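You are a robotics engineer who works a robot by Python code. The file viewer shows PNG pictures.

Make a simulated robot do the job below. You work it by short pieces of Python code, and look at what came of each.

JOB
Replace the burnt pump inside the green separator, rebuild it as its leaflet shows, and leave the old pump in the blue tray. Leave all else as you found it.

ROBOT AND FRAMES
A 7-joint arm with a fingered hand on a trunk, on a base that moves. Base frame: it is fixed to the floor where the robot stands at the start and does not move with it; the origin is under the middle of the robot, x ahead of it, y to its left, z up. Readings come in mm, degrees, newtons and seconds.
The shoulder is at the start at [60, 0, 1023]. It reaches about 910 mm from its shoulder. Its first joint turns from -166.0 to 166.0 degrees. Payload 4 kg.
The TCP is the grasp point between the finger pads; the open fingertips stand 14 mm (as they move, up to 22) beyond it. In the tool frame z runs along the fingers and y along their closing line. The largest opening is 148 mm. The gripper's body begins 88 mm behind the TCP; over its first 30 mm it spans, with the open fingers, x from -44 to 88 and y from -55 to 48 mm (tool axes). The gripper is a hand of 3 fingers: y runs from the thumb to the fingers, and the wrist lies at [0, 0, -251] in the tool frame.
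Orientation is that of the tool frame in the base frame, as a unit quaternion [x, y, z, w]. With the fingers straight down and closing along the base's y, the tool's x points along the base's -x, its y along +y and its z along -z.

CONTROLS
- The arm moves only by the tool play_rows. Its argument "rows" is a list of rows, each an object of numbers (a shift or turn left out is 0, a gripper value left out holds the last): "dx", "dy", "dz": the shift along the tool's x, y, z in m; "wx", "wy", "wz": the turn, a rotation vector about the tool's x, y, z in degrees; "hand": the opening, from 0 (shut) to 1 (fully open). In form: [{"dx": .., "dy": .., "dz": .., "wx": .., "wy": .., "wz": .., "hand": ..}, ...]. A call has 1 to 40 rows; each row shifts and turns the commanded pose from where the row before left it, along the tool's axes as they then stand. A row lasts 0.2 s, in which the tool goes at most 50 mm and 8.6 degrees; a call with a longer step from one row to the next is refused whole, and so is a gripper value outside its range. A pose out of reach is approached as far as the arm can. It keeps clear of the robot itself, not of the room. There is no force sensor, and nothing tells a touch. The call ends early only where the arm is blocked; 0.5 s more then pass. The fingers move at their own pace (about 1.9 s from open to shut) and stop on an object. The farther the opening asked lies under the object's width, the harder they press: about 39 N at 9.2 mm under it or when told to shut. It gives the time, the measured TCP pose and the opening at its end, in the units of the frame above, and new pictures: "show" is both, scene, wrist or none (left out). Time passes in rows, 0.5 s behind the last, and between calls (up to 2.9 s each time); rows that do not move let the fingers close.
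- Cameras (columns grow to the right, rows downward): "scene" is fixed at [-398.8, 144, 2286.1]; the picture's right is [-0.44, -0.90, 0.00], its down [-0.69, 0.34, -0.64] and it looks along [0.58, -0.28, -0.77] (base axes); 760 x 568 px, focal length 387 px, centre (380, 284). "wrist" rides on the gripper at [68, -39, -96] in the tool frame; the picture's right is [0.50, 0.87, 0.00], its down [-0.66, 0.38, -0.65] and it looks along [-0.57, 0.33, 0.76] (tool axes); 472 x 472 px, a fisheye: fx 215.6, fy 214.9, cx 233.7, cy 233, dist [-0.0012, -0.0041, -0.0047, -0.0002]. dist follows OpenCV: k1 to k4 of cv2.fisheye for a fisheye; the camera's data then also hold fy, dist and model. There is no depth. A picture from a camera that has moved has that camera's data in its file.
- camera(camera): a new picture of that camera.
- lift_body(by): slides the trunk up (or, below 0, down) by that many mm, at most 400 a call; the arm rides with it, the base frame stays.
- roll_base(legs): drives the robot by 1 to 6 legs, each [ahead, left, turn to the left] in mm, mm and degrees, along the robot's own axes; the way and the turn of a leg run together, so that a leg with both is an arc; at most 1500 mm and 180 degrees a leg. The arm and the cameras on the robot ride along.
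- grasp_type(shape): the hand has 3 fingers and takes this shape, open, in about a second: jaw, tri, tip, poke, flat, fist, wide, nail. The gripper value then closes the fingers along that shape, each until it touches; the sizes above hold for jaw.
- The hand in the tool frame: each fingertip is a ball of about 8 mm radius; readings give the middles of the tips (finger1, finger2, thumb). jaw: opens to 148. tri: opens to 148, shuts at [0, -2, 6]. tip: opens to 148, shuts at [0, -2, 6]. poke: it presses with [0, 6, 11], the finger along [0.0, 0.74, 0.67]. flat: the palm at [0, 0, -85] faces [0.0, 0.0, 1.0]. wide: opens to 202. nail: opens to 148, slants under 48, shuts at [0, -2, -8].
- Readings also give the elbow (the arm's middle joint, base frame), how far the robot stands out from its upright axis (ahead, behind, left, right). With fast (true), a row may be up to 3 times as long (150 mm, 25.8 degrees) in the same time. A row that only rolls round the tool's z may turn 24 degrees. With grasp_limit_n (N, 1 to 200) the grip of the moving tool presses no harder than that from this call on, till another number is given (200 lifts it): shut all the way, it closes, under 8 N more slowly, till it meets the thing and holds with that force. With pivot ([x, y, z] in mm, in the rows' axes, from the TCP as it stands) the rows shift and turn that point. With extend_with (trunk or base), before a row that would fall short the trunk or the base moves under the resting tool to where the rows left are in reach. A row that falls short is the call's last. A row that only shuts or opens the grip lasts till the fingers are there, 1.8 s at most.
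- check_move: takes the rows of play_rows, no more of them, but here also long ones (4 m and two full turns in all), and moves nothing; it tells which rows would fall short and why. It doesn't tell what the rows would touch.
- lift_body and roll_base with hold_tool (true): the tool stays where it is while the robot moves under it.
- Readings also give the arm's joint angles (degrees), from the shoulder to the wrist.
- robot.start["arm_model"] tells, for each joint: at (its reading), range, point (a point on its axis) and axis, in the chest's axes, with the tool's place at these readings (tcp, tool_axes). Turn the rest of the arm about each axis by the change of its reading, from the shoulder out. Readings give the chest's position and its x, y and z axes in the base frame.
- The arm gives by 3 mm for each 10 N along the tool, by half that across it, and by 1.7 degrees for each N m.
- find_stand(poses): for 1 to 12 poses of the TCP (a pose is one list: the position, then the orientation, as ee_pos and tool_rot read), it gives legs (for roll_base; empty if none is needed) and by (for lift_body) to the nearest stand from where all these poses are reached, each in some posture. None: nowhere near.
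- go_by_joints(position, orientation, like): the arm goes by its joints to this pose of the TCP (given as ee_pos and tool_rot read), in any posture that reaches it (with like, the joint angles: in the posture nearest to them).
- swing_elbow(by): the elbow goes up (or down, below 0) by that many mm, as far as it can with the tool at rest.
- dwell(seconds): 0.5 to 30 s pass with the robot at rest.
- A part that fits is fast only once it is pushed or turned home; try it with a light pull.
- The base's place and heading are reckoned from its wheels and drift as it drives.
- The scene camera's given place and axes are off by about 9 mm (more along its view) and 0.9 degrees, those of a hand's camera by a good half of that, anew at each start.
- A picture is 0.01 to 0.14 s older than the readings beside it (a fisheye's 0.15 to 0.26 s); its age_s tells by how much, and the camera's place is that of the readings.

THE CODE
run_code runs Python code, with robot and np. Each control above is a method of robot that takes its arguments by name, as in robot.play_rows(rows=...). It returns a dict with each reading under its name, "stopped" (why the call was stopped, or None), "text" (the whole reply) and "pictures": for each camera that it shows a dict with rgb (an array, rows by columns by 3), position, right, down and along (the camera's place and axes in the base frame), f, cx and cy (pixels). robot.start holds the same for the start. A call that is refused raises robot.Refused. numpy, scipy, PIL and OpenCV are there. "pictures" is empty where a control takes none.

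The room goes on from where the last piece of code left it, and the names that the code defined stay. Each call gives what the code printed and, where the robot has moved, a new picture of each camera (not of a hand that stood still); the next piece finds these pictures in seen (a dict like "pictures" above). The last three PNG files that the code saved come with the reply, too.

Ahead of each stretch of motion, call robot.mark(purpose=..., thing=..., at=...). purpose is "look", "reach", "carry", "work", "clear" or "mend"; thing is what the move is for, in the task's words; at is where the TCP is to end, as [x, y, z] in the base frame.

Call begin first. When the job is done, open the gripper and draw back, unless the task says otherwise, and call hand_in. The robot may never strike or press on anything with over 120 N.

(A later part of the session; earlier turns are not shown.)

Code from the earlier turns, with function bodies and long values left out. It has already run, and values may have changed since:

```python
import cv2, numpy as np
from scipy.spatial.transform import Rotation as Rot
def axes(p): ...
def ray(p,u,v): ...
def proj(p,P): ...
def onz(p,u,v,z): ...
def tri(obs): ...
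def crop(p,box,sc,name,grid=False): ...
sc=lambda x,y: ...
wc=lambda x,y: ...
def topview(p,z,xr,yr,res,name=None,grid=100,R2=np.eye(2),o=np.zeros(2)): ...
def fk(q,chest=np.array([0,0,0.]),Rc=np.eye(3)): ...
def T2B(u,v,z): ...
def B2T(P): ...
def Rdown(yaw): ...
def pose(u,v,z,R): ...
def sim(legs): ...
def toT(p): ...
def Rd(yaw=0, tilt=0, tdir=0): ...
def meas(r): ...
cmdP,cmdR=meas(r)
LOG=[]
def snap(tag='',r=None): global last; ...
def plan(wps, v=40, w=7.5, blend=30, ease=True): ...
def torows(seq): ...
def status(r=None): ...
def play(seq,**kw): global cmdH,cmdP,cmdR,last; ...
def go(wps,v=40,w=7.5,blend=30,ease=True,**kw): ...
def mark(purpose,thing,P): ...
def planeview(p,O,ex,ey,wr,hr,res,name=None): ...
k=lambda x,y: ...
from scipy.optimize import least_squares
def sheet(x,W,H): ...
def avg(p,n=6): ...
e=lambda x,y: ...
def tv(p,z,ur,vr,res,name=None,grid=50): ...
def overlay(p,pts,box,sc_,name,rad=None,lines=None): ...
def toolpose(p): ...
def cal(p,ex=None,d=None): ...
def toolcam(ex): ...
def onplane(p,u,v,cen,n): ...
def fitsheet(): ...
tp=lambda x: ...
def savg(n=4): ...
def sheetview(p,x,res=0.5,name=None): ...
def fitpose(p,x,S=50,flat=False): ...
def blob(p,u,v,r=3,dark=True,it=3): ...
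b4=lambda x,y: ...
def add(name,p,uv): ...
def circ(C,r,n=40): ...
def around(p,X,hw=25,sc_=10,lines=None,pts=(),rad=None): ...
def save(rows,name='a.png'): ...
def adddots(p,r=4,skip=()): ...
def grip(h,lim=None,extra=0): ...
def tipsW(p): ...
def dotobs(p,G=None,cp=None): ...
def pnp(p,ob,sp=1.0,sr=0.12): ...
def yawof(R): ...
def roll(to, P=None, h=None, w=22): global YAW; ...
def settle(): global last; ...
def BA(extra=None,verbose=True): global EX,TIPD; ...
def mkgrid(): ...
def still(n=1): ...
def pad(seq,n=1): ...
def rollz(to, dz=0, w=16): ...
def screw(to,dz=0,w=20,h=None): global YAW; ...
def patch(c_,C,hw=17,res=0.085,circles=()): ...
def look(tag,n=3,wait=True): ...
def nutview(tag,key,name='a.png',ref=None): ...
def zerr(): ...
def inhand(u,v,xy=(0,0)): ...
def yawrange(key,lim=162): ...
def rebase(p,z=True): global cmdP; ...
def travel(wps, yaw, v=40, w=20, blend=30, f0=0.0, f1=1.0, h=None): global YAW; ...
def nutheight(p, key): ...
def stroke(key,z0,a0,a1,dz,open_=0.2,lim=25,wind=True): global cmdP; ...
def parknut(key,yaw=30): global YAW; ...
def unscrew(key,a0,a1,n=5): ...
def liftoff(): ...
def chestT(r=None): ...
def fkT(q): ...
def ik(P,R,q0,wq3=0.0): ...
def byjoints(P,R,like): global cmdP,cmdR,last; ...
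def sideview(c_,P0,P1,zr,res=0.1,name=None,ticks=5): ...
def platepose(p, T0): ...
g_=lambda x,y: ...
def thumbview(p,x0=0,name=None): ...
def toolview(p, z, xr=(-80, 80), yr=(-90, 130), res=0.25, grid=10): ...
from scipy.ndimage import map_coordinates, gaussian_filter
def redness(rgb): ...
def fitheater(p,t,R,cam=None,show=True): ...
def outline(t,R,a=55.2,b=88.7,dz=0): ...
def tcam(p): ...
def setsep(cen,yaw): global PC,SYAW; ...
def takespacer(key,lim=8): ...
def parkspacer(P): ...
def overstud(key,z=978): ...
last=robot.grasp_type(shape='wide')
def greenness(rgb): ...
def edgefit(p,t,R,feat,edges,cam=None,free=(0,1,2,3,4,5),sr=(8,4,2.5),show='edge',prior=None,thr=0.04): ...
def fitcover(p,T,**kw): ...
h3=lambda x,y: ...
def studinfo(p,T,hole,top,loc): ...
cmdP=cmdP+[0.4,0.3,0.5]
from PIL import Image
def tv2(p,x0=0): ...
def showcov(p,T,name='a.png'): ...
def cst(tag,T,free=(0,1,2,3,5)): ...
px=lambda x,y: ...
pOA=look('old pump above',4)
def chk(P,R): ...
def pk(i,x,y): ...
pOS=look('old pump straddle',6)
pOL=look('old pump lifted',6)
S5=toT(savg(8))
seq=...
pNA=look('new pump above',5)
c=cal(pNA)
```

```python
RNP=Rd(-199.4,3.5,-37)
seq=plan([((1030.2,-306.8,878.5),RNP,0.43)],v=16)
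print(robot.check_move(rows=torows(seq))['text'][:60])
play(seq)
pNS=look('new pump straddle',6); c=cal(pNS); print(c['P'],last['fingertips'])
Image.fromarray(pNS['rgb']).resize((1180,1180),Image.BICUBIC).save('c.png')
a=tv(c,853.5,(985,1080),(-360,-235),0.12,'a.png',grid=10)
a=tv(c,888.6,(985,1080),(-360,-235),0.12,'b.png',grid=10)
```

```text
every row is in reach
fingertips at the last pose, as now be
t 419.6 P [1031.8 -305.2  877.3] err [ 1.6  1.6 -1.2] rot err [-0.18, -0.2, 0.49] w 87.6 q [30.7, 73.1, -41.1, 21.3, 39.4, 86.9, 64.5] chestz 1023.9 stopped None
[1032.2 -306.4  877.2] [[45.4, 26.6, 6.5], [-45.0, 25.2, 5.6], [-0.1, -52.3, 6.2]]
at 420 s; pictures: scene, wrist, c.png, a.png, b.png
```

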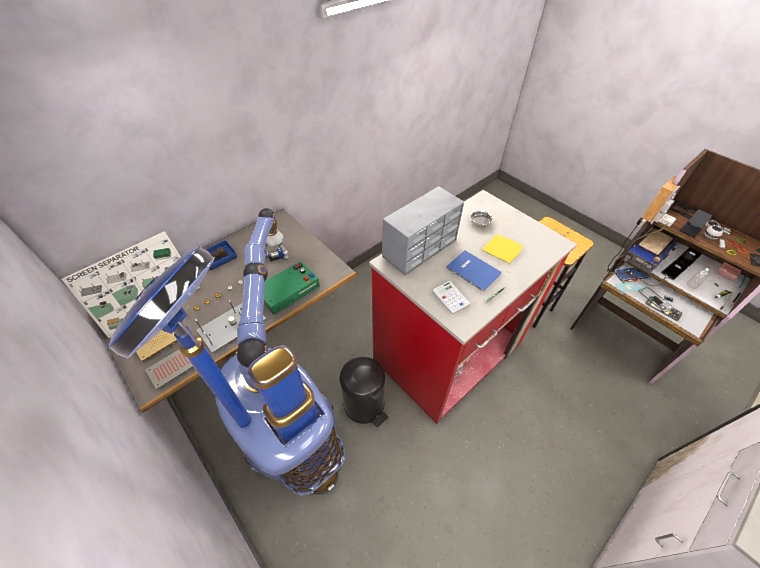

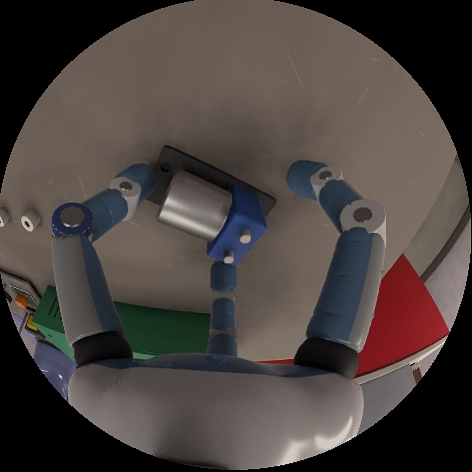

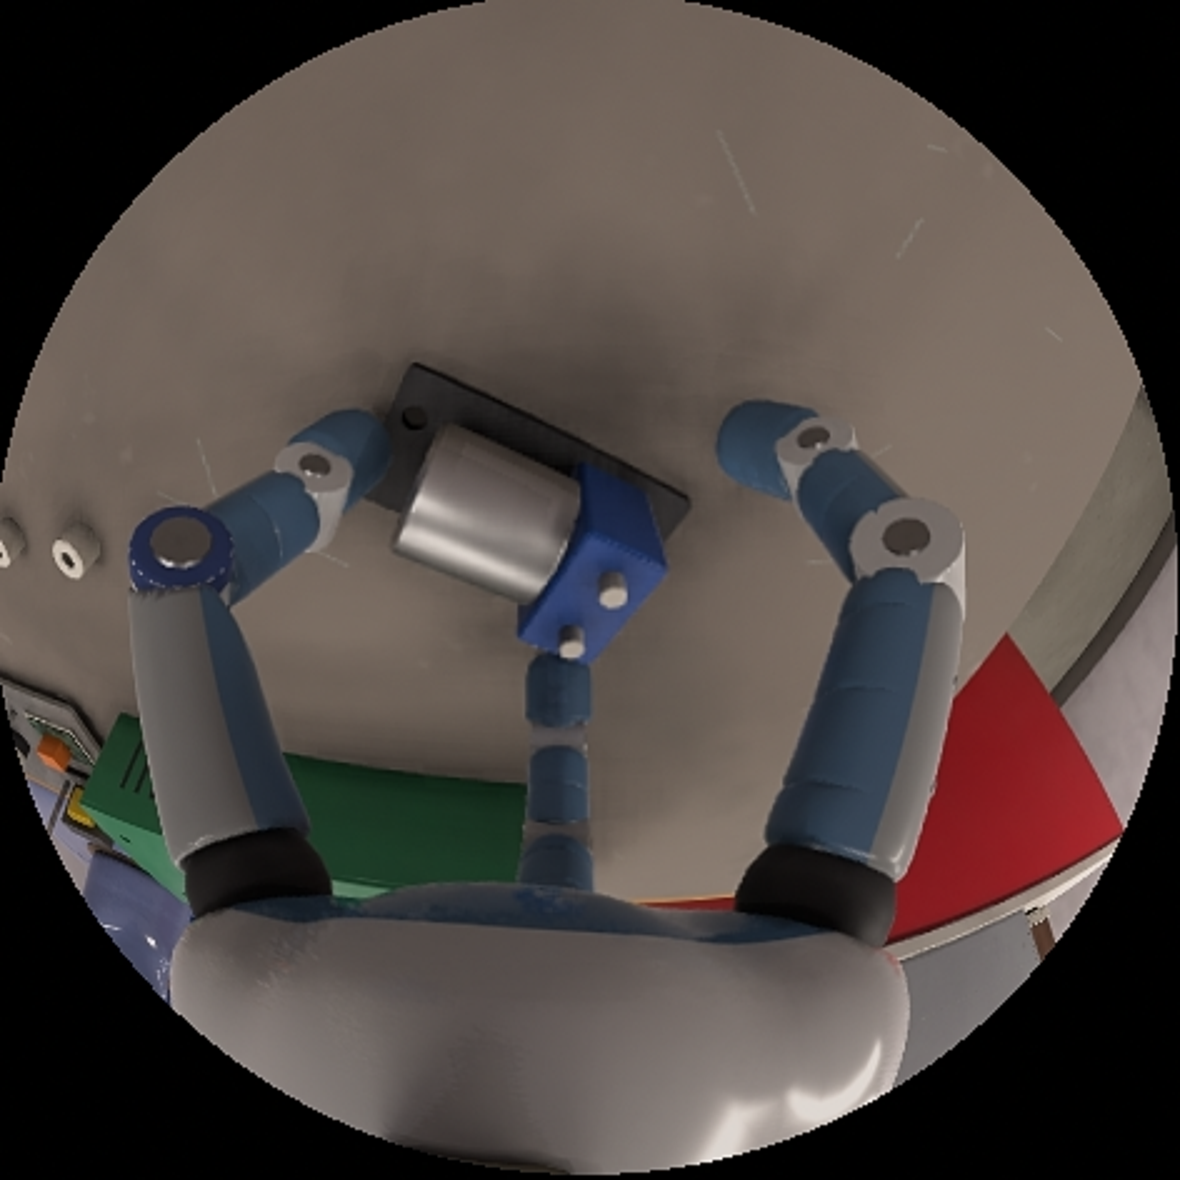

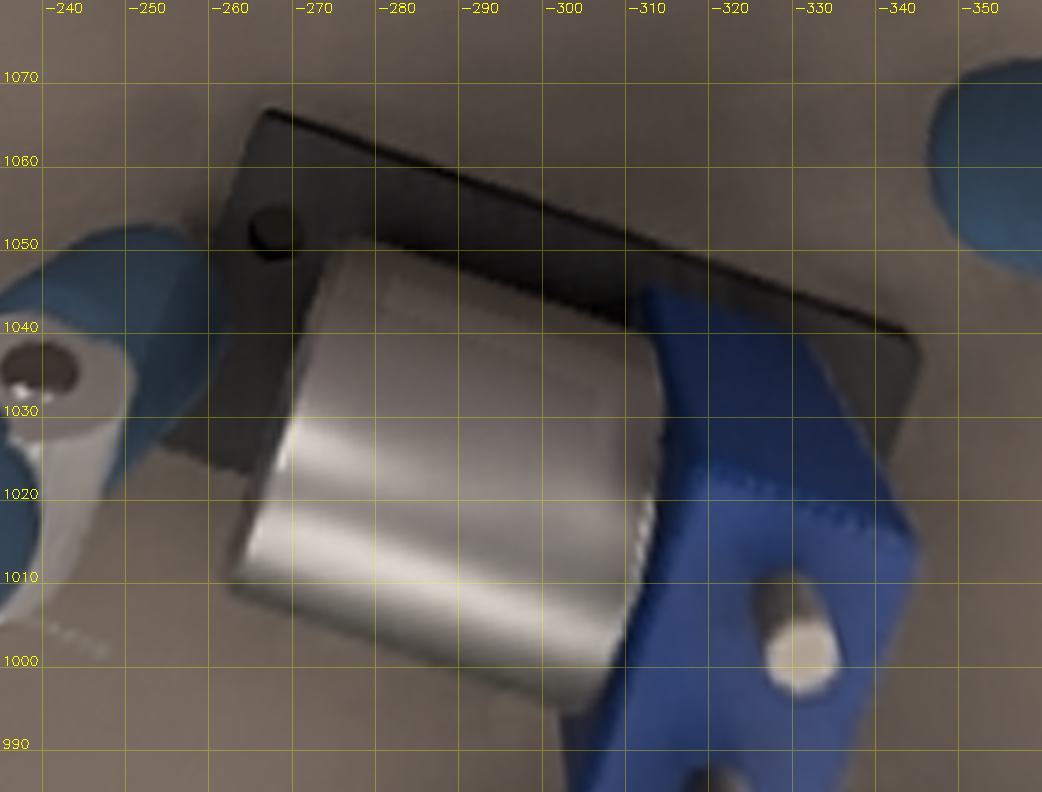

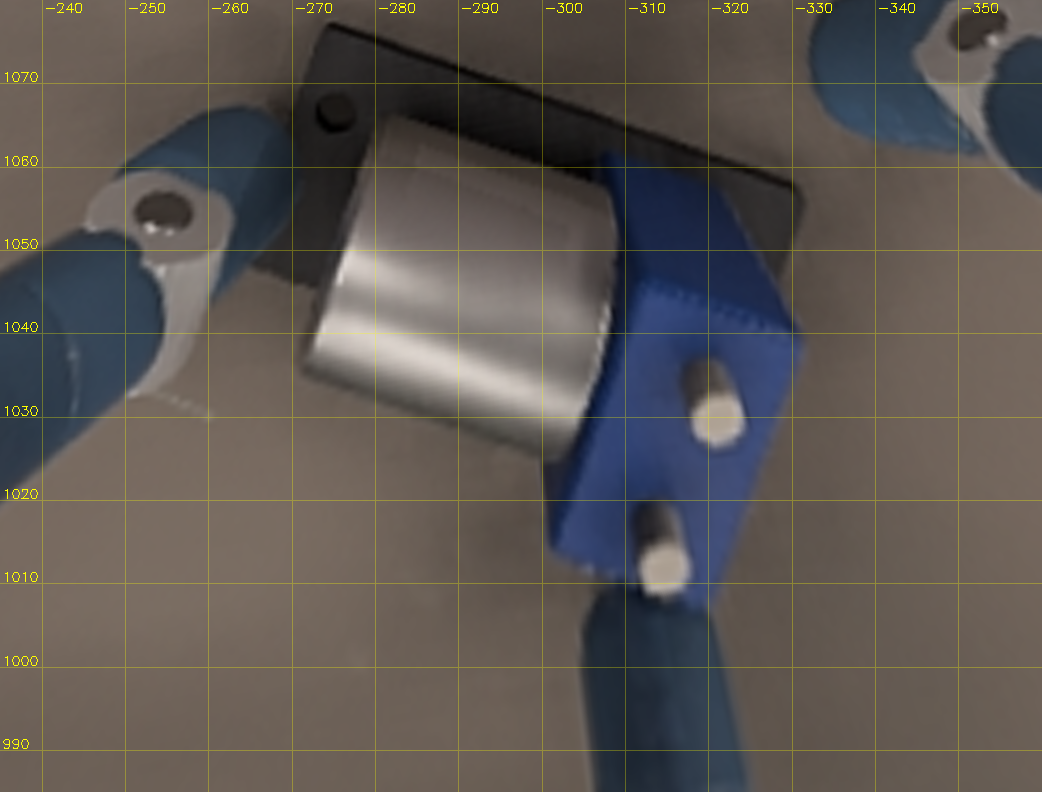

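```python
play([(np.array([1028.2,-306.0,878.8]),RNP,0.37)],grasp_limit_n=6)
grip(0,6)
pNG=look('new pump grip',3); c=cal(pNG); print(c['P'],last['fingertips'])
Image.fromarray(pNG['rgb']).resize((1180,1180),Image.BICUBIC).save('c.png')
```

```text
t 420.7 P [1029.  -306.5  878.8] err [ 0.8 -0.5 -0. ] rot err [-0.14, -0.1, 0.37] w 79.7 q [29.5, 71.4, -41.2, 25.2, 39.2, 85.4, 63.1] chestz 1023.9 stopped None
t 423.1 P [1028.9 -306.4  878.6] err [ 0.7 -0.4 -0.2] rot err [-0.14, -0.1, 0.37] w 53.8 q [29.5, 71.4, -41.2, 25.2, 39.2, 85.4, 63.1] chestz 1023.9 stopped None
tips [[23.6, 12.0, 5.8], [-22.6, 13.8, 6.3], [-0.5, -41.7, 6.1]] r [26.5 26.5 41.7] mid [ 0.2 -5.3  6.1]
[1028.3 -306.   878.5] [[23.6, 12.0, 5.8], [-22.6, 13.8, 6.3], [-0.5, -41.7, 6.1]]
at 424 s; pictures: scene, wrist, c.png
```

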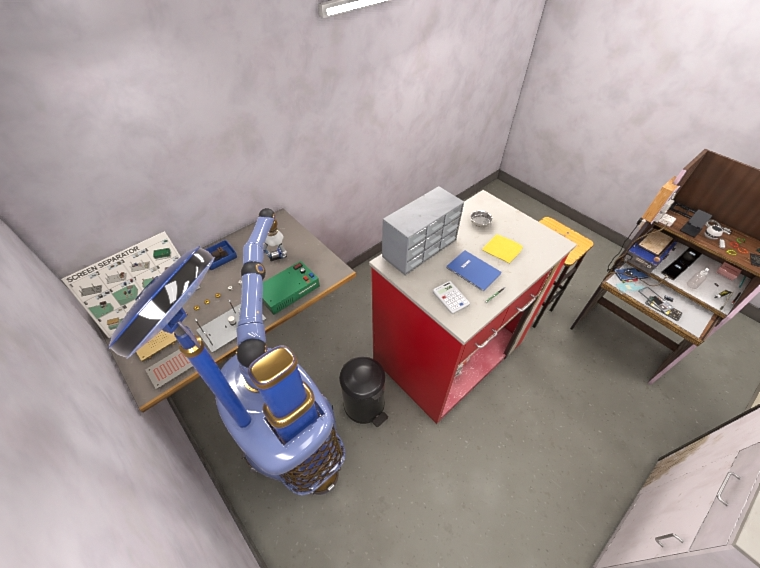

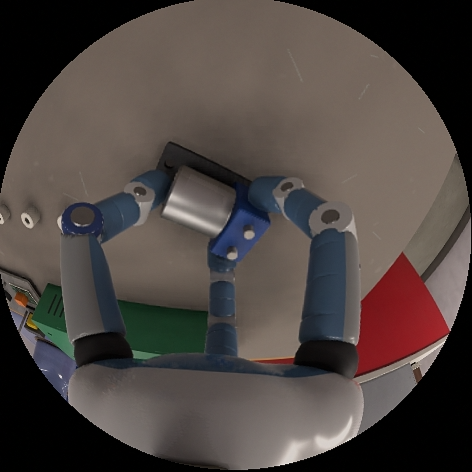

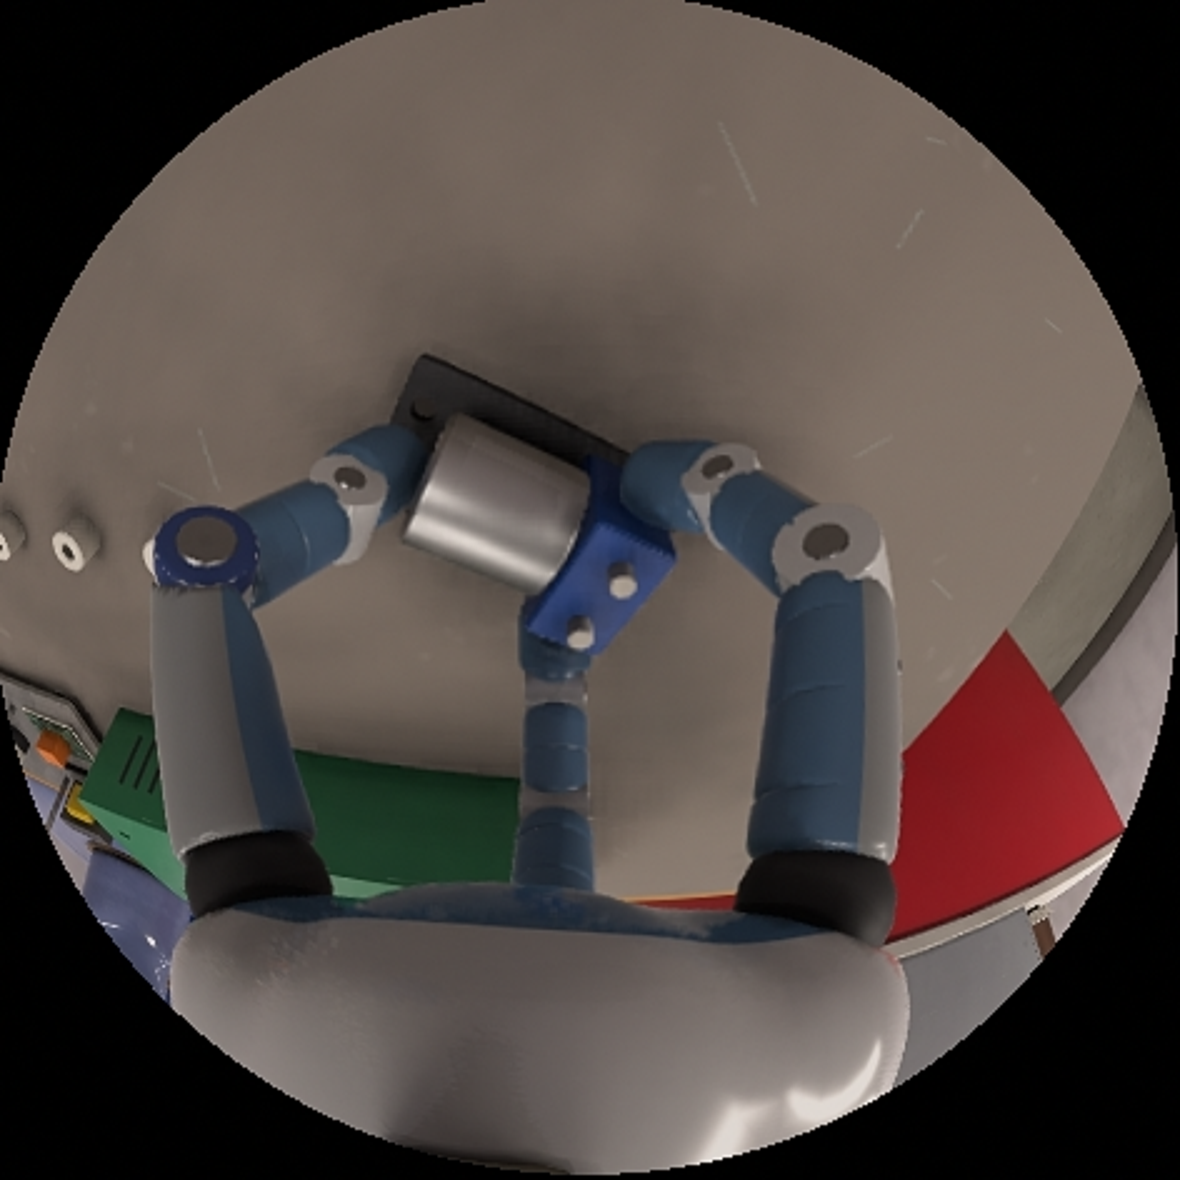

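```python
def gray(rgb): return rgb.astype(float).mean(2)/255
def logg(rgb): return np.log(gray(rgb)+0.03)
def blueness(rgb): r=rgb.astype(float); return (r[...,2]-r[...,0])/(r.sum(2)+30)
def seg(A,B,out,n,feat):
    A,B=np.array(A,float),np.array(B,float);t=(B-A)/np.linalg.norm(B-A)
    return [(A+(B-A)*s,t,np.array(out,float),feat) for s in np.linspace(0,1,n)]
def circ(C,r,a0,a1,n,feat):
    return [(np.array(C,float)+r*np.array([np.cos(a),np.sin(a),0]),np.array([-np.sin(a),np.cos(a),0]),np.array([np.cos(a),np.sin(a),0]),feat) for a in np.radians(np.linspace(a0,a1,n))]
FE={'dark':lambda im:-logg(im),'bright':logg,'blue':lambda im:blueness(im)*2,'green':lambda im:greenness(im)*2,'yel':lambda im:-blueness(im)*3}
def findedges(cam,F,T,M,s_,thr):
    t,R=T;X=np.array([e[0] for e in M]);Tg=np.array([e[1] for e in M]);Nn=np.array([e[2] for e in M])
    uv=proj(cam,t+X@R.T);tv_=proj(cam,t+(X+Tg*.3)@R.T)-uv;n2=np.c_[-tv_[:,1],tv_[:,0]];n2/=np.linalg.norm(n2,axis=1)[:,None]
    n2*=np.sign(((proj(cam,t+(X+Nn*.3)@R.T)-uv)*n2).sum(1))[:,None]
    ks=np.arange(-s_,s_+.01,0.25);S=uv[:,None]+n2[:,None]*ks[None,:,None];val=np.zeros(S.shape[:2]);fs=np.array([e[3] for e in M])
    for k in set(fs): m=fs==k;val[m]=map_coordinates(F[k],[S[m][...,1],S[m][...,0]],order=3,mode='nearest')
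    g=-np.gradient(val,axis=1)*4;j=g.argmax(1);mx=g.max(1);w=np.maximum(g-0.5*mx[:,None],0)*(abs(ks[None]-ks[j][:,None])<2);off=(w*ks).sum(1)/np.maximum(w.sum(1),1e-9)
    ok=(mx>thr)&(j>0)&(j<len(ks)-1)&(np.hypot(*(uv-233).T)<228)
    return X,uv+n2*off[:,None],n2,ok
def mfit(cam,T,M,free=(0,1,2,3,4,5),sr=(4,2.5,2),thr=0.05,show='',pw=0.01):
    F={k:gaussian_filter(FE[k](cam['rgb']),0.5) for k in set(e[3] for e in M)};t,R=T
    for s_ in sr:
        X,U,n2,ok=findedges(cam,F,(t,R),M,s_,thr)
        def f(z):
            d=np.zeros(6);d[list(free)]=z
            return np.r_[((proj(cam,t+d[:3]+X[ok]@(Rot.from_rotvec(d[3:],degrees=True).as_matrix()@R).T)-U[ok])*n2[ok]).sum(1),z*pw]
        o=least_squares(f,np.zeros(len(free)),loss='cauchy',f_scale=0.4);d=np.zeros(6);d[list(free)]=o.x;t=t+d[:3];R=Rot.from_rotvec(d[3:],degrees=True).as_matrix()@R
    if show: print(show,int(ok.sum()),'/',len(ok),np.round(t,2).tolist(),np.round(Rot.from_matrix(R).as_rotvec(degrees=True),2).tolist(),'med',np.round(np.median(abs(o.fun)),2))
    mfit.last=(X,U,ok);return t,R
def mshow(cam,T,M,box=(120,110,320,290),sc_=5):
    x0,y0,x1,y1=box;im=np.array(Image.fromarray(cam['rgb']).crop(box).resize(((x1-x0)*sc_,(y1-y0)*sc_),Image.BICUBIC));im=np.ascontiguousarray((255*(im/255.)**0.65).astype(np.uint8))
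    for uv in proj(cam,T[0]+np.array([e[0] for e in M])@T[1].T): cv2.circle(im,(int(round((uv[0]-x0+.5)*sc_)),int(round((uv[1]-y0+.5)*sc_))),1,(255,255,0),-1)
    return im
def pumpM(g,full=False):
    fw,fl,hx,hy,hw,y0,y1,hz,nx,nz,nr,mr,mz=g;ny=(y0+y1)/2
    M=seg((fw,39,0),(fw,-14 if not full else -38,0),(1,0,0),22,'dark')+seg((18,fl,3.5),(9 if not full else -17,fl,3.5),(0,1,0),8,'dark')
    if full: M+=seg((18,-fl,3.5),(9,-fl,3.5),(0,-1,0),6,'dark')
    M+=seg((hw-3,y0,hz),(-hw+8,y0,hz),(0,-1,0),12,'blue')+seg((-hw,y1-2,hz),(-hw,y1-8,hz),(-1,0,0),5,'blue')
    M+=seg((hw,y1,6),(hw,y1,12),(0,1,0),5,'blue')
    for s in (1,-1): M+=circ((s*nx,ny,nz),nr,90,320,12,'bright')
    M+=circ((hx,hy,3.5),3.15,100,260,8,'dark')
    return M
G0=np.array([21,42.5,8,36,17,-28.4,-6.9,38.6,9.2,44.5,3,15,20.])
Rz=lambda a:Rot.from_euler('z',a,degrees=True).as_matrix()
TW=(np.array([1032.5,-299.2,850]),Rz(-19.4))
cs=[cal(pNA),cal(pNS),cal(pNG)]
save([[mshow(c,TW,pumpM(G0,i<2),(140,120,300,280),4) for i,c in enumerate(cs)]],'a.png')
```

```text
at 424 s; pictures: a.png
```

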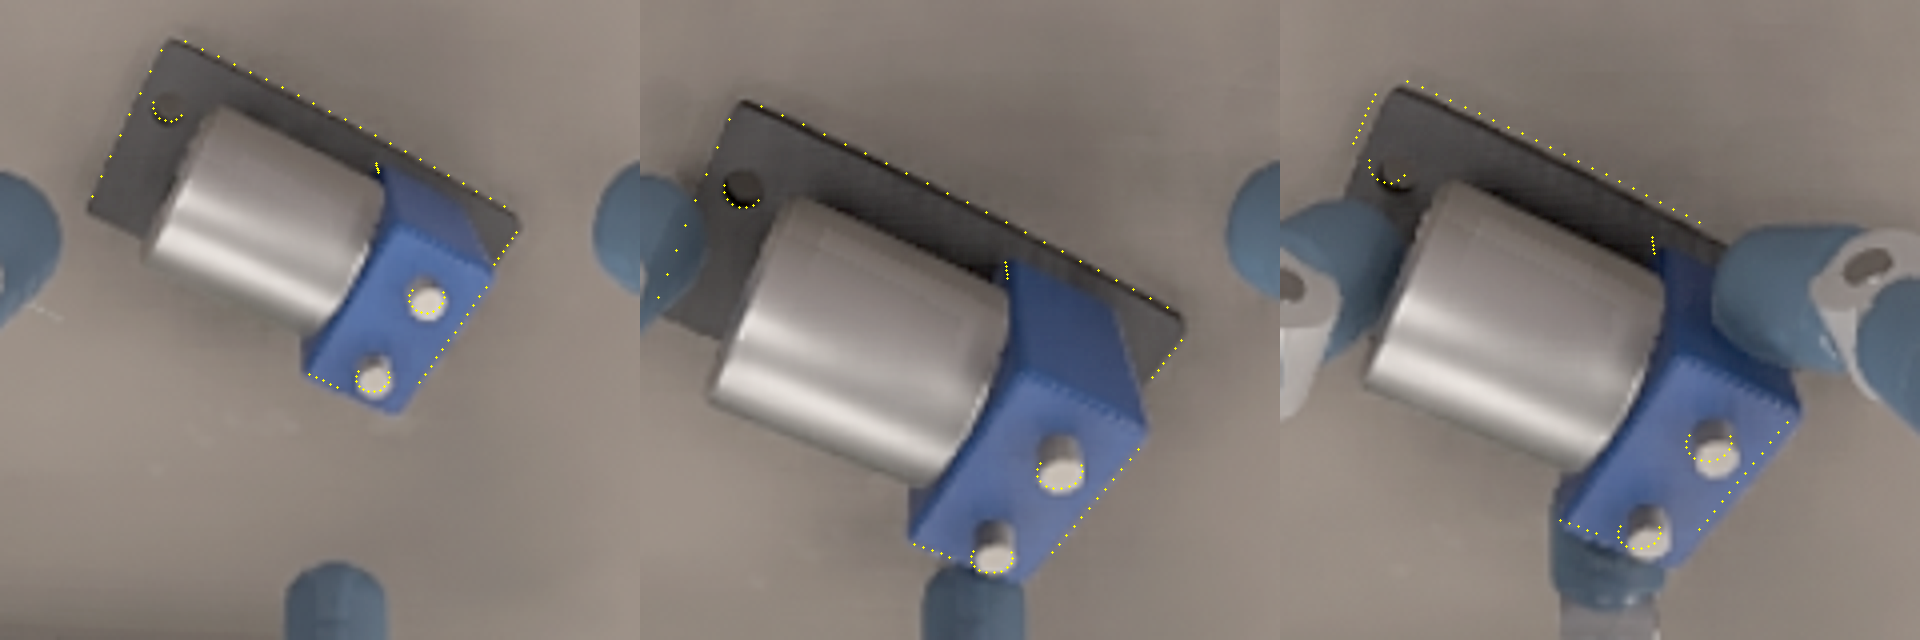

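```python
g=G0.copy(); Ts=[TW,TW,(TW[0]+[-1.2,-0.6,0],TW[1])]
fulls=[True,True,False]
for it in range(4):
    obs=[]
    for i,c in enumerate(cs):
        M=pumpM(g,fulls[i]); F={k:gaussian_filter(FE[k](c['rgb']),0.5) for k in ('dark','bright','blue')}
        obs.append(findedges(c,F,Ts[i],M,3 if it<2 else 2,0.05))
    def f(z):
        g_=g+z[:13];r=[]
        for i,c in enumerate(cs):
            X=np.array([e[0] for e in pumpM(g_,fulls[i])]);_,U,n2,ok=obs[i];d=z[13+4*i:17+4*i]
            r.append(((proj(c,Ts[i][0]+d[:3]+X[ok]@(Rz(d[3])@Ts[i][1]).T)-U[ok])*n2[ok]).sum(1)); r.append([(Ts[i][0][2]+d[2]-850)*1.5])
        return np.r_[np.concatenate(r),(g_-G0)*np.array([3,.5,.2,.2,1,.2,.2,.2,.2,.1,.2,1,1]),(g_[4]-17)*2]
    o=least_squares(f,np.zeros(25),loss='cauchy',f_scale=0.4);g=g+o.x[:13];Ts=[(T_[0]+o.x[13+4*i:16+4*i],Rz(o.x[16+4*i])@T_[1]) for i,T_ in enumerate(Ts)]
print(np.round(g,2).tolist(),np.median(abs(o.fun)))
GP=g; PM=pumpM(GP)
for i,c in enumerate(cs):
    print(np.round(Ts[i][0],2).tolist(),np.round(Rot.from_matrix(Ts[i][1]).as_rotvec(degrees=True),2).tolist()); mfit(c,Ts[i],PM,show='6dof')
c=cs[2]; TP=(c['R'].T@(Ts[2][0]-c['P']),c['R'].T@Ts[2][1]); print(TP)
save([[mshow(c,Ts[i],pumpM(GP,i<2),(140,120,300,280),4) for i,c in enumerate(cs)]],'a.png')
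```

```text
[21.04, 42.58, 7.86, 35.74, 16.96, -28.51, -7.38, 38.42, 8.96, 45.23, 2.99, 15.0, 20.0] 0.12115974889106913
[1032.35, -299.09, 851.36] [0.0, 0.0, -19.25]
6dof 82 / 84 [1032.26, -299.11, 851.05] [0.11, -0.11, -19.4] med 0.12
[1032.56, -299.17, 850.05] [0.0, 0.0, -19.19]
6dof 84 / 84 [1032.5, -298.99, 849.96] [0.44, 0.03, -19.51] med 0.12
[1030.74, -300.57, 849.91] [0.0, 0.0, -19.47]
6dof 81 / 84 [1030.62, -300.38, 849.77] [0.5, 0.13, -19.87] med 0.09
(array([-1.2, -6.5, 28.4]), array([[ 1. ,  0. ,  0.1],
       [ 0. , -1. ,  0. ],
       [ 0.1, -0. , -1. ]]))
at 424 s; pictures: a.png
```

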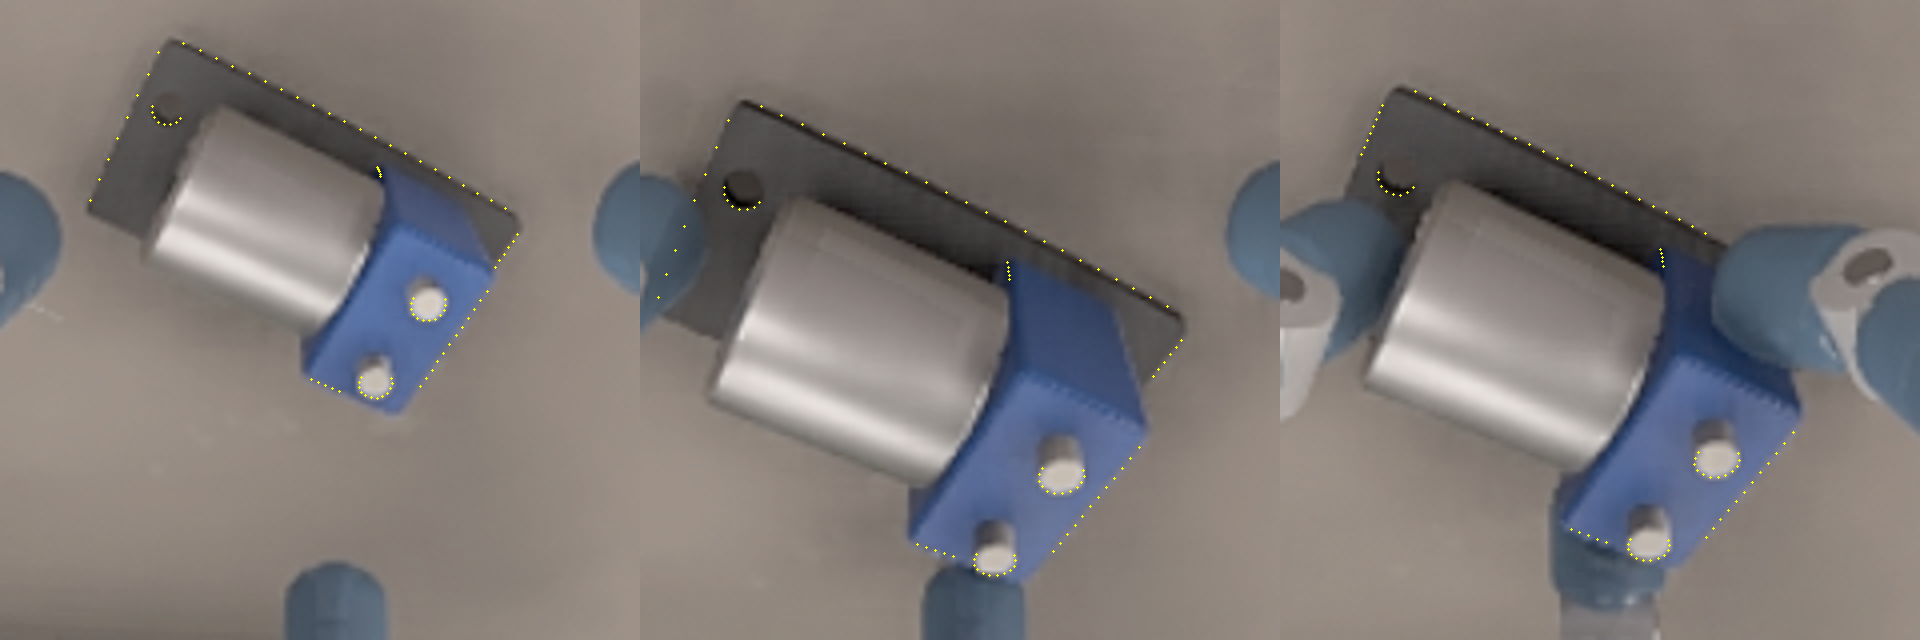

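```python
RPI=Rd(-180,3.5,-17.6)
mark('carry','new pump',(802.5,137,889))
seq=[(cmdP,cmdR,0),(cmdP+[-0.5,0.3,3],cmdR,0)]
P0,cmdP0=cmdP.copy(),cmdP.copy()
cmdP=seq[-1][0]; seq2=plan([((1012,-293,925),),((880,-50,1008),Rd(-186,3.5,-23.6)),((785,137,995),RPI)],v=36,blend=30); cmdP=cmdP0
seq+=seq2
print(len(seq),robot.check_move(rows=torows(seq))['text'][:80])
play(seq,grasp_limit_n=14)
pNO=look('new pump over pins',8); c=cal(pNO); print(c['P'],last['fingertips'])
TP=mfit(tcam(pNO),TP,PM,show='inhand',sr=(6,3,2)); print(np.round(Rot.from_matrix(c['R']@TP[1]).as_rotvec(degrees=True),2).tolist())
Image.fromarray(pNO['rgb']).resize((1180,1180),Image.BICUBIC).save('c.png')
a=tv(c,860,(750,880),(60,215),0.14,'b.png',grid=10)
save([[mshow(tcam(pNO),TP,PM,(140,120,300,280),5)]],'a.png')
```

```text
19 every row is in reach
fingertips at the last pose, as now bent (base frame): [[7
t 427.9 P [783.9 136.8 995.4] err [-1.1 -0.2  0.4] rot err [-0.13, -0.2, 0.17] w 50.2 q [-47.8, -15.1, -33.5, 129.0, -11.8, 61.0, 110.2] chestz 1022.0 stopped None
[783.6 136.7 996. ] [[23.2, 14.5, 4.5], [-21.8, 12.7, 5.1], [-0.2, -38.0, 6.0]]
inhand 80 / 84 [-1.19, -3.87, 28.45] [-178.18, -1.74, -4.49] med 0.11
[0.72, -0.62, -0.88]
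at 428 s; pictures: scene, wrist, c.png, b.png, a.png
```

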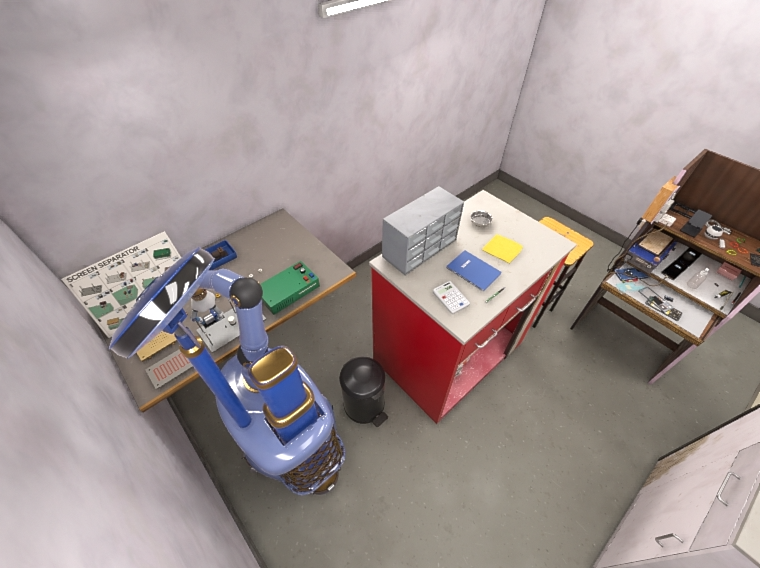

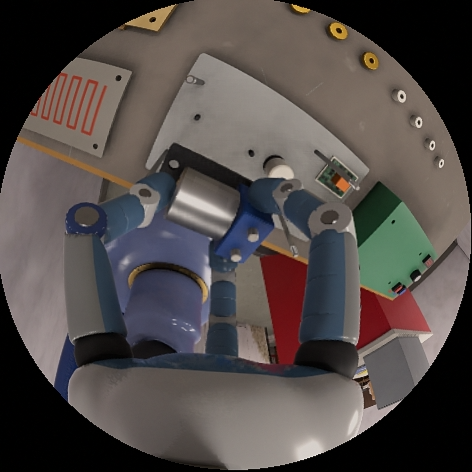

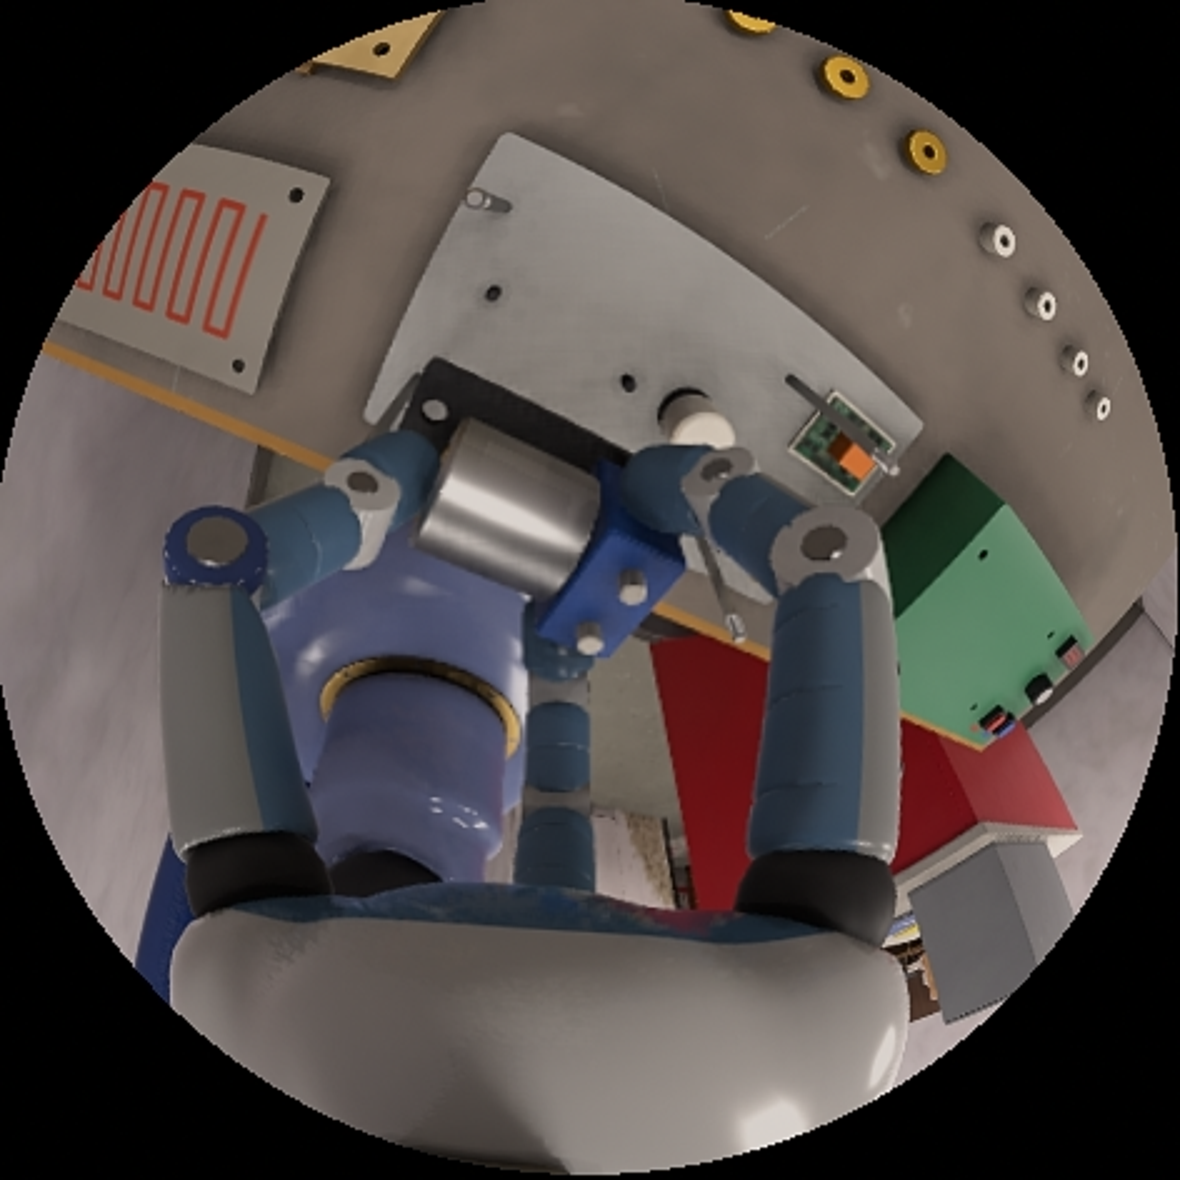

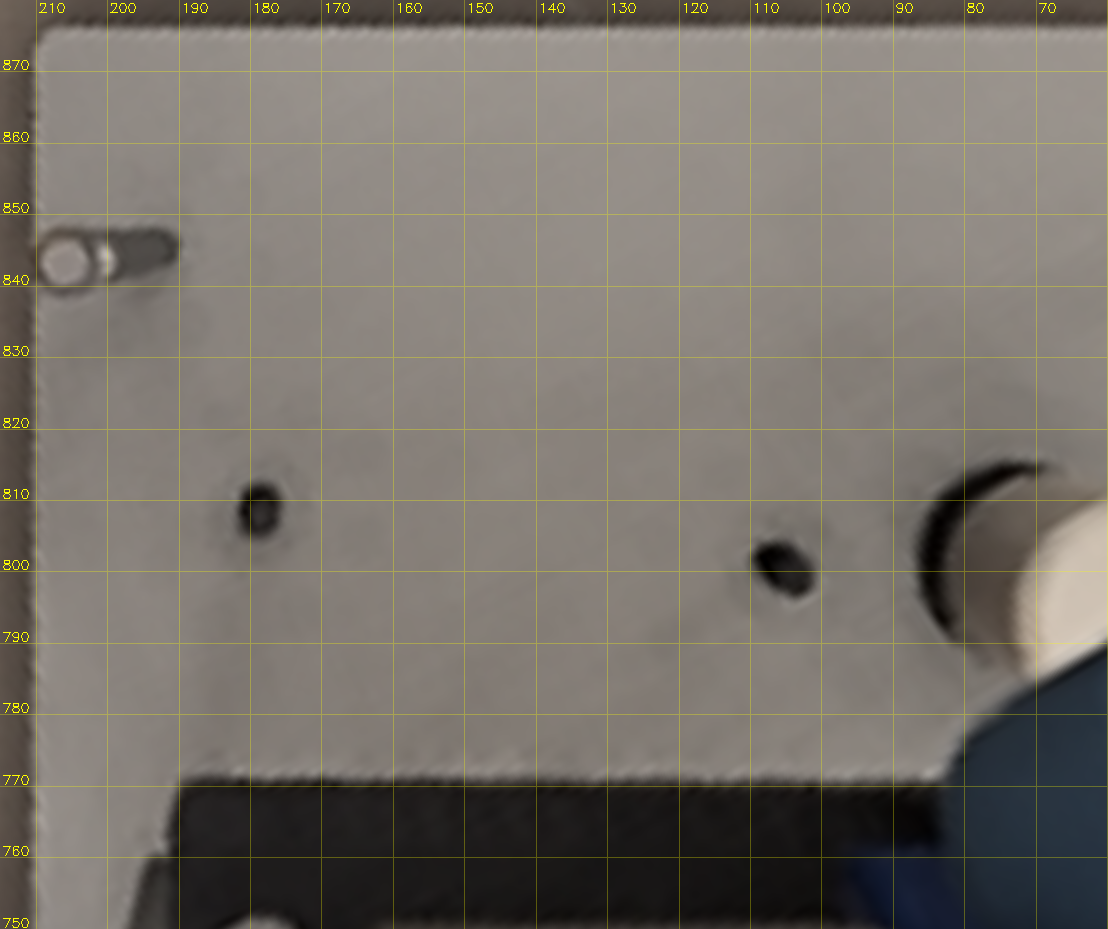

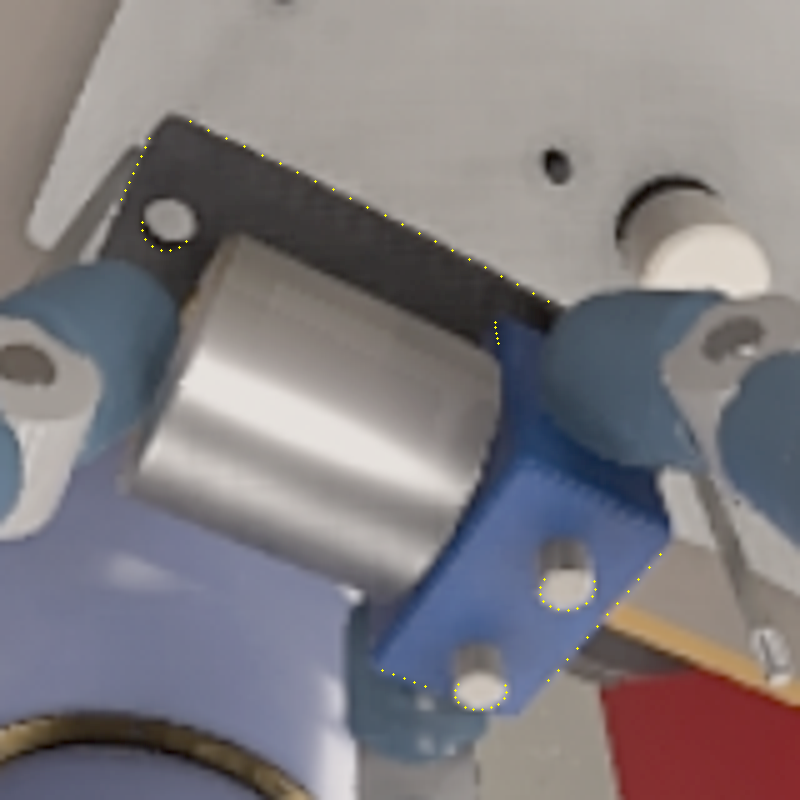

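```python
def cyl(C,r,z0,z1,camL,n,feat):
    d=np.array([C[0]-camL[0],C[1]-camL[1],0.]);d/=np.linalg.norm(d);nn=np.array([-d[1],d[0],0]);M=[]
    for s in (1,-1): M+=seg(np.array([C[0],C[1],z0])+s*r*nn,np.array([C[0],C[1],z1])+s*r*nn,s*nn,n,feat)
    return M
def arc(C,r,camL,near,n,feat,span=70):
    a=np.degrees(np.arctan2(camL[1]-C[1],camL[0]-C[0]))+(0 if near else 180); return circ(C,r,a-span,a+span,n,feat)
# g: hw,hl,sx,syL,syR,sr, p1x,p1y,p2x,p2y,pr,ph, stud height
C0=np.array([73.8,128,43.6,111,-41.3,2.5,7.4,97,-0.6,25.3,2.6,10,98.5])
def chasM(g,camL,parts):
    hw,hl,sx,syL,syR,sr_,p1x,p1y,p2x,p2y,pr,ph,sh=g;M=[]
    if 'far' in parts: M+=seg((hw,120,0),(hw,-40,0),(1,0,0),30,'bright')
    if 'far2' in parts: M+=seg((hw,-70,0),(hw,-120,0),(1,0,0),8,'bright')
    if 'left' in parts: M+=seg((66,hl,0),(10,hl,0),(0,1,0),14,'bright')
    if 'left2' in parts: M+=seg((0,hl,0),(-55,hl,0),(0,1,0),10,'bright')
    if 'near' in parts: M+=seg((-hw,105,0),(-hw,-30,0),(-1,0,0),20,'bright')
    if 'right' in parts: M+=seg((66,-hl,0),(40,-hl,0),(0,-1,0),6,'bright')
    for k,C in dict(BL=(sx,syL),FL=(-sx,syL),BR=(sx,syR),FR=(-sx,syR)).items():
        if k in parts: M+=cyl(C,sr_,2,22,camL,6,'dark')+arc((*C,0),sr_,camL,True,5,'dark',60)
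    if 'pins' in parts:
        for C in ((p1x,p1y),(p2x,p2y)): M+=arc((*C,0),pr,camL,True,8,'dark',80)+arc((*C,ph),pr,camL,False,8,'dark',80)
    return M
views=[(cal(pNO),['far','far2','left','left2','right','BL','BR','pins']),(cal(pOA),['far','left','left2','near','BL','FL','FR']),(cal(pOS),['far','left','BL','FR']),(cal(pOL),['far','far2','left','right','BL','BR','FR'])]
g=C0.copy();Tc=[(np.array([802.3,81.5,860.]),np.eye(3)) for _ in views]
def camL(c,T): return T[1].T@(c['position']-T[0])
for it in range(5):
    obs=[findedges(c,{k:gaussian_filter(FE[k](c['rgb']),0.5) for k in ('dark','bright')},T_,chasM(g,camL(c,T_),pt),3 if it<2 else 2,0.04) for (c,pt),T_ in zip(views,Tc)]
    def f(z):
        g_=g+z[:13];r=[];ts=[]
        for i,(c,pt) in enumerate(views):
            X=np.array([e[0] for e in chasM(g_,camL(c,Tc[i]),pt)]);_,U,n2,ok=obs[i];d=z[13+6*i:19+6*i];R=Rot.from_rotvec(d[3:],degrees=True).as_matrix()@Tc[i][1]
            r.append(((proj(c,Tc[i][0]+d[:3]+X[ok]@R.T)-U[ok])*n2[ok]).sum(1)); r.append(Rot.from_matrix(R).as_rotvec(degrees=True)[:2]*1.5); ts.append(Tc[i][0]+d[:3])
        ts=np.array(ts);r.append((ts-ts.mean(0)).ravel()*0.3)
        return np.r_[np.concatenate(r),(g_-C0)*np.array([.3,.3,.3,.1,.1,.3,.05,.05,.05,.05,.2,.1,1])]
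    o=least_squares(f,np.zeros(13+6*len(views)),loss='cauchy',f_scale=0.4);g=g+o.x[:13]
    Tc=[(T_[0]+o.x[13+6*i:16+6*i],Rot.from_rotvec(o.x[16+6*i:19+6*i],degrees=True).as_matrix()@T_[1]) for i,T_ in enumerate(Tc)]
print(np.round(g,2).tolist(),np.median(abs(o.fun))); GC=g
for T_ in Tc: print(np.round(T_[0],2).tolist(),np.round(Rot.from_matrix(T_[1]).as_rotvec(degrees=True),2).tolist())
ims=[mshow(c,T_,chasM(GC,camL(c,T_),pt),(110,30,430,300),3) for (c,pt),T_ in zip(views,Tc)]
save([ims[:2],ims[2:]],'a.png')
save([[mshow(views[0][0],Tc[0],chasM(GC,camL(views[0][0],Tc[0]),['pins']),(185,105,265,165),16)]],'b.png')
```

```text
[74.31, 128.4, 43.67, 110.69, -41.73, 2.61, 7.92, 96.81, -0.16, 25.5, 2.5, 9.67, 98.5] 0.07055149384227327
[801.83, 81.63, 862.0] [0.04, -0.01, 0.04]
[803.0, 81.56, 861.67] [0.03, -0.28, 0.05]
[801.99, 81.24, 860.74] [-0.19, 0.01, 0.03]
[802.1, 80.56, 860.77] [0.03, -0.12, 0.12]
at 428 s; pictures: a.png, b.png
```

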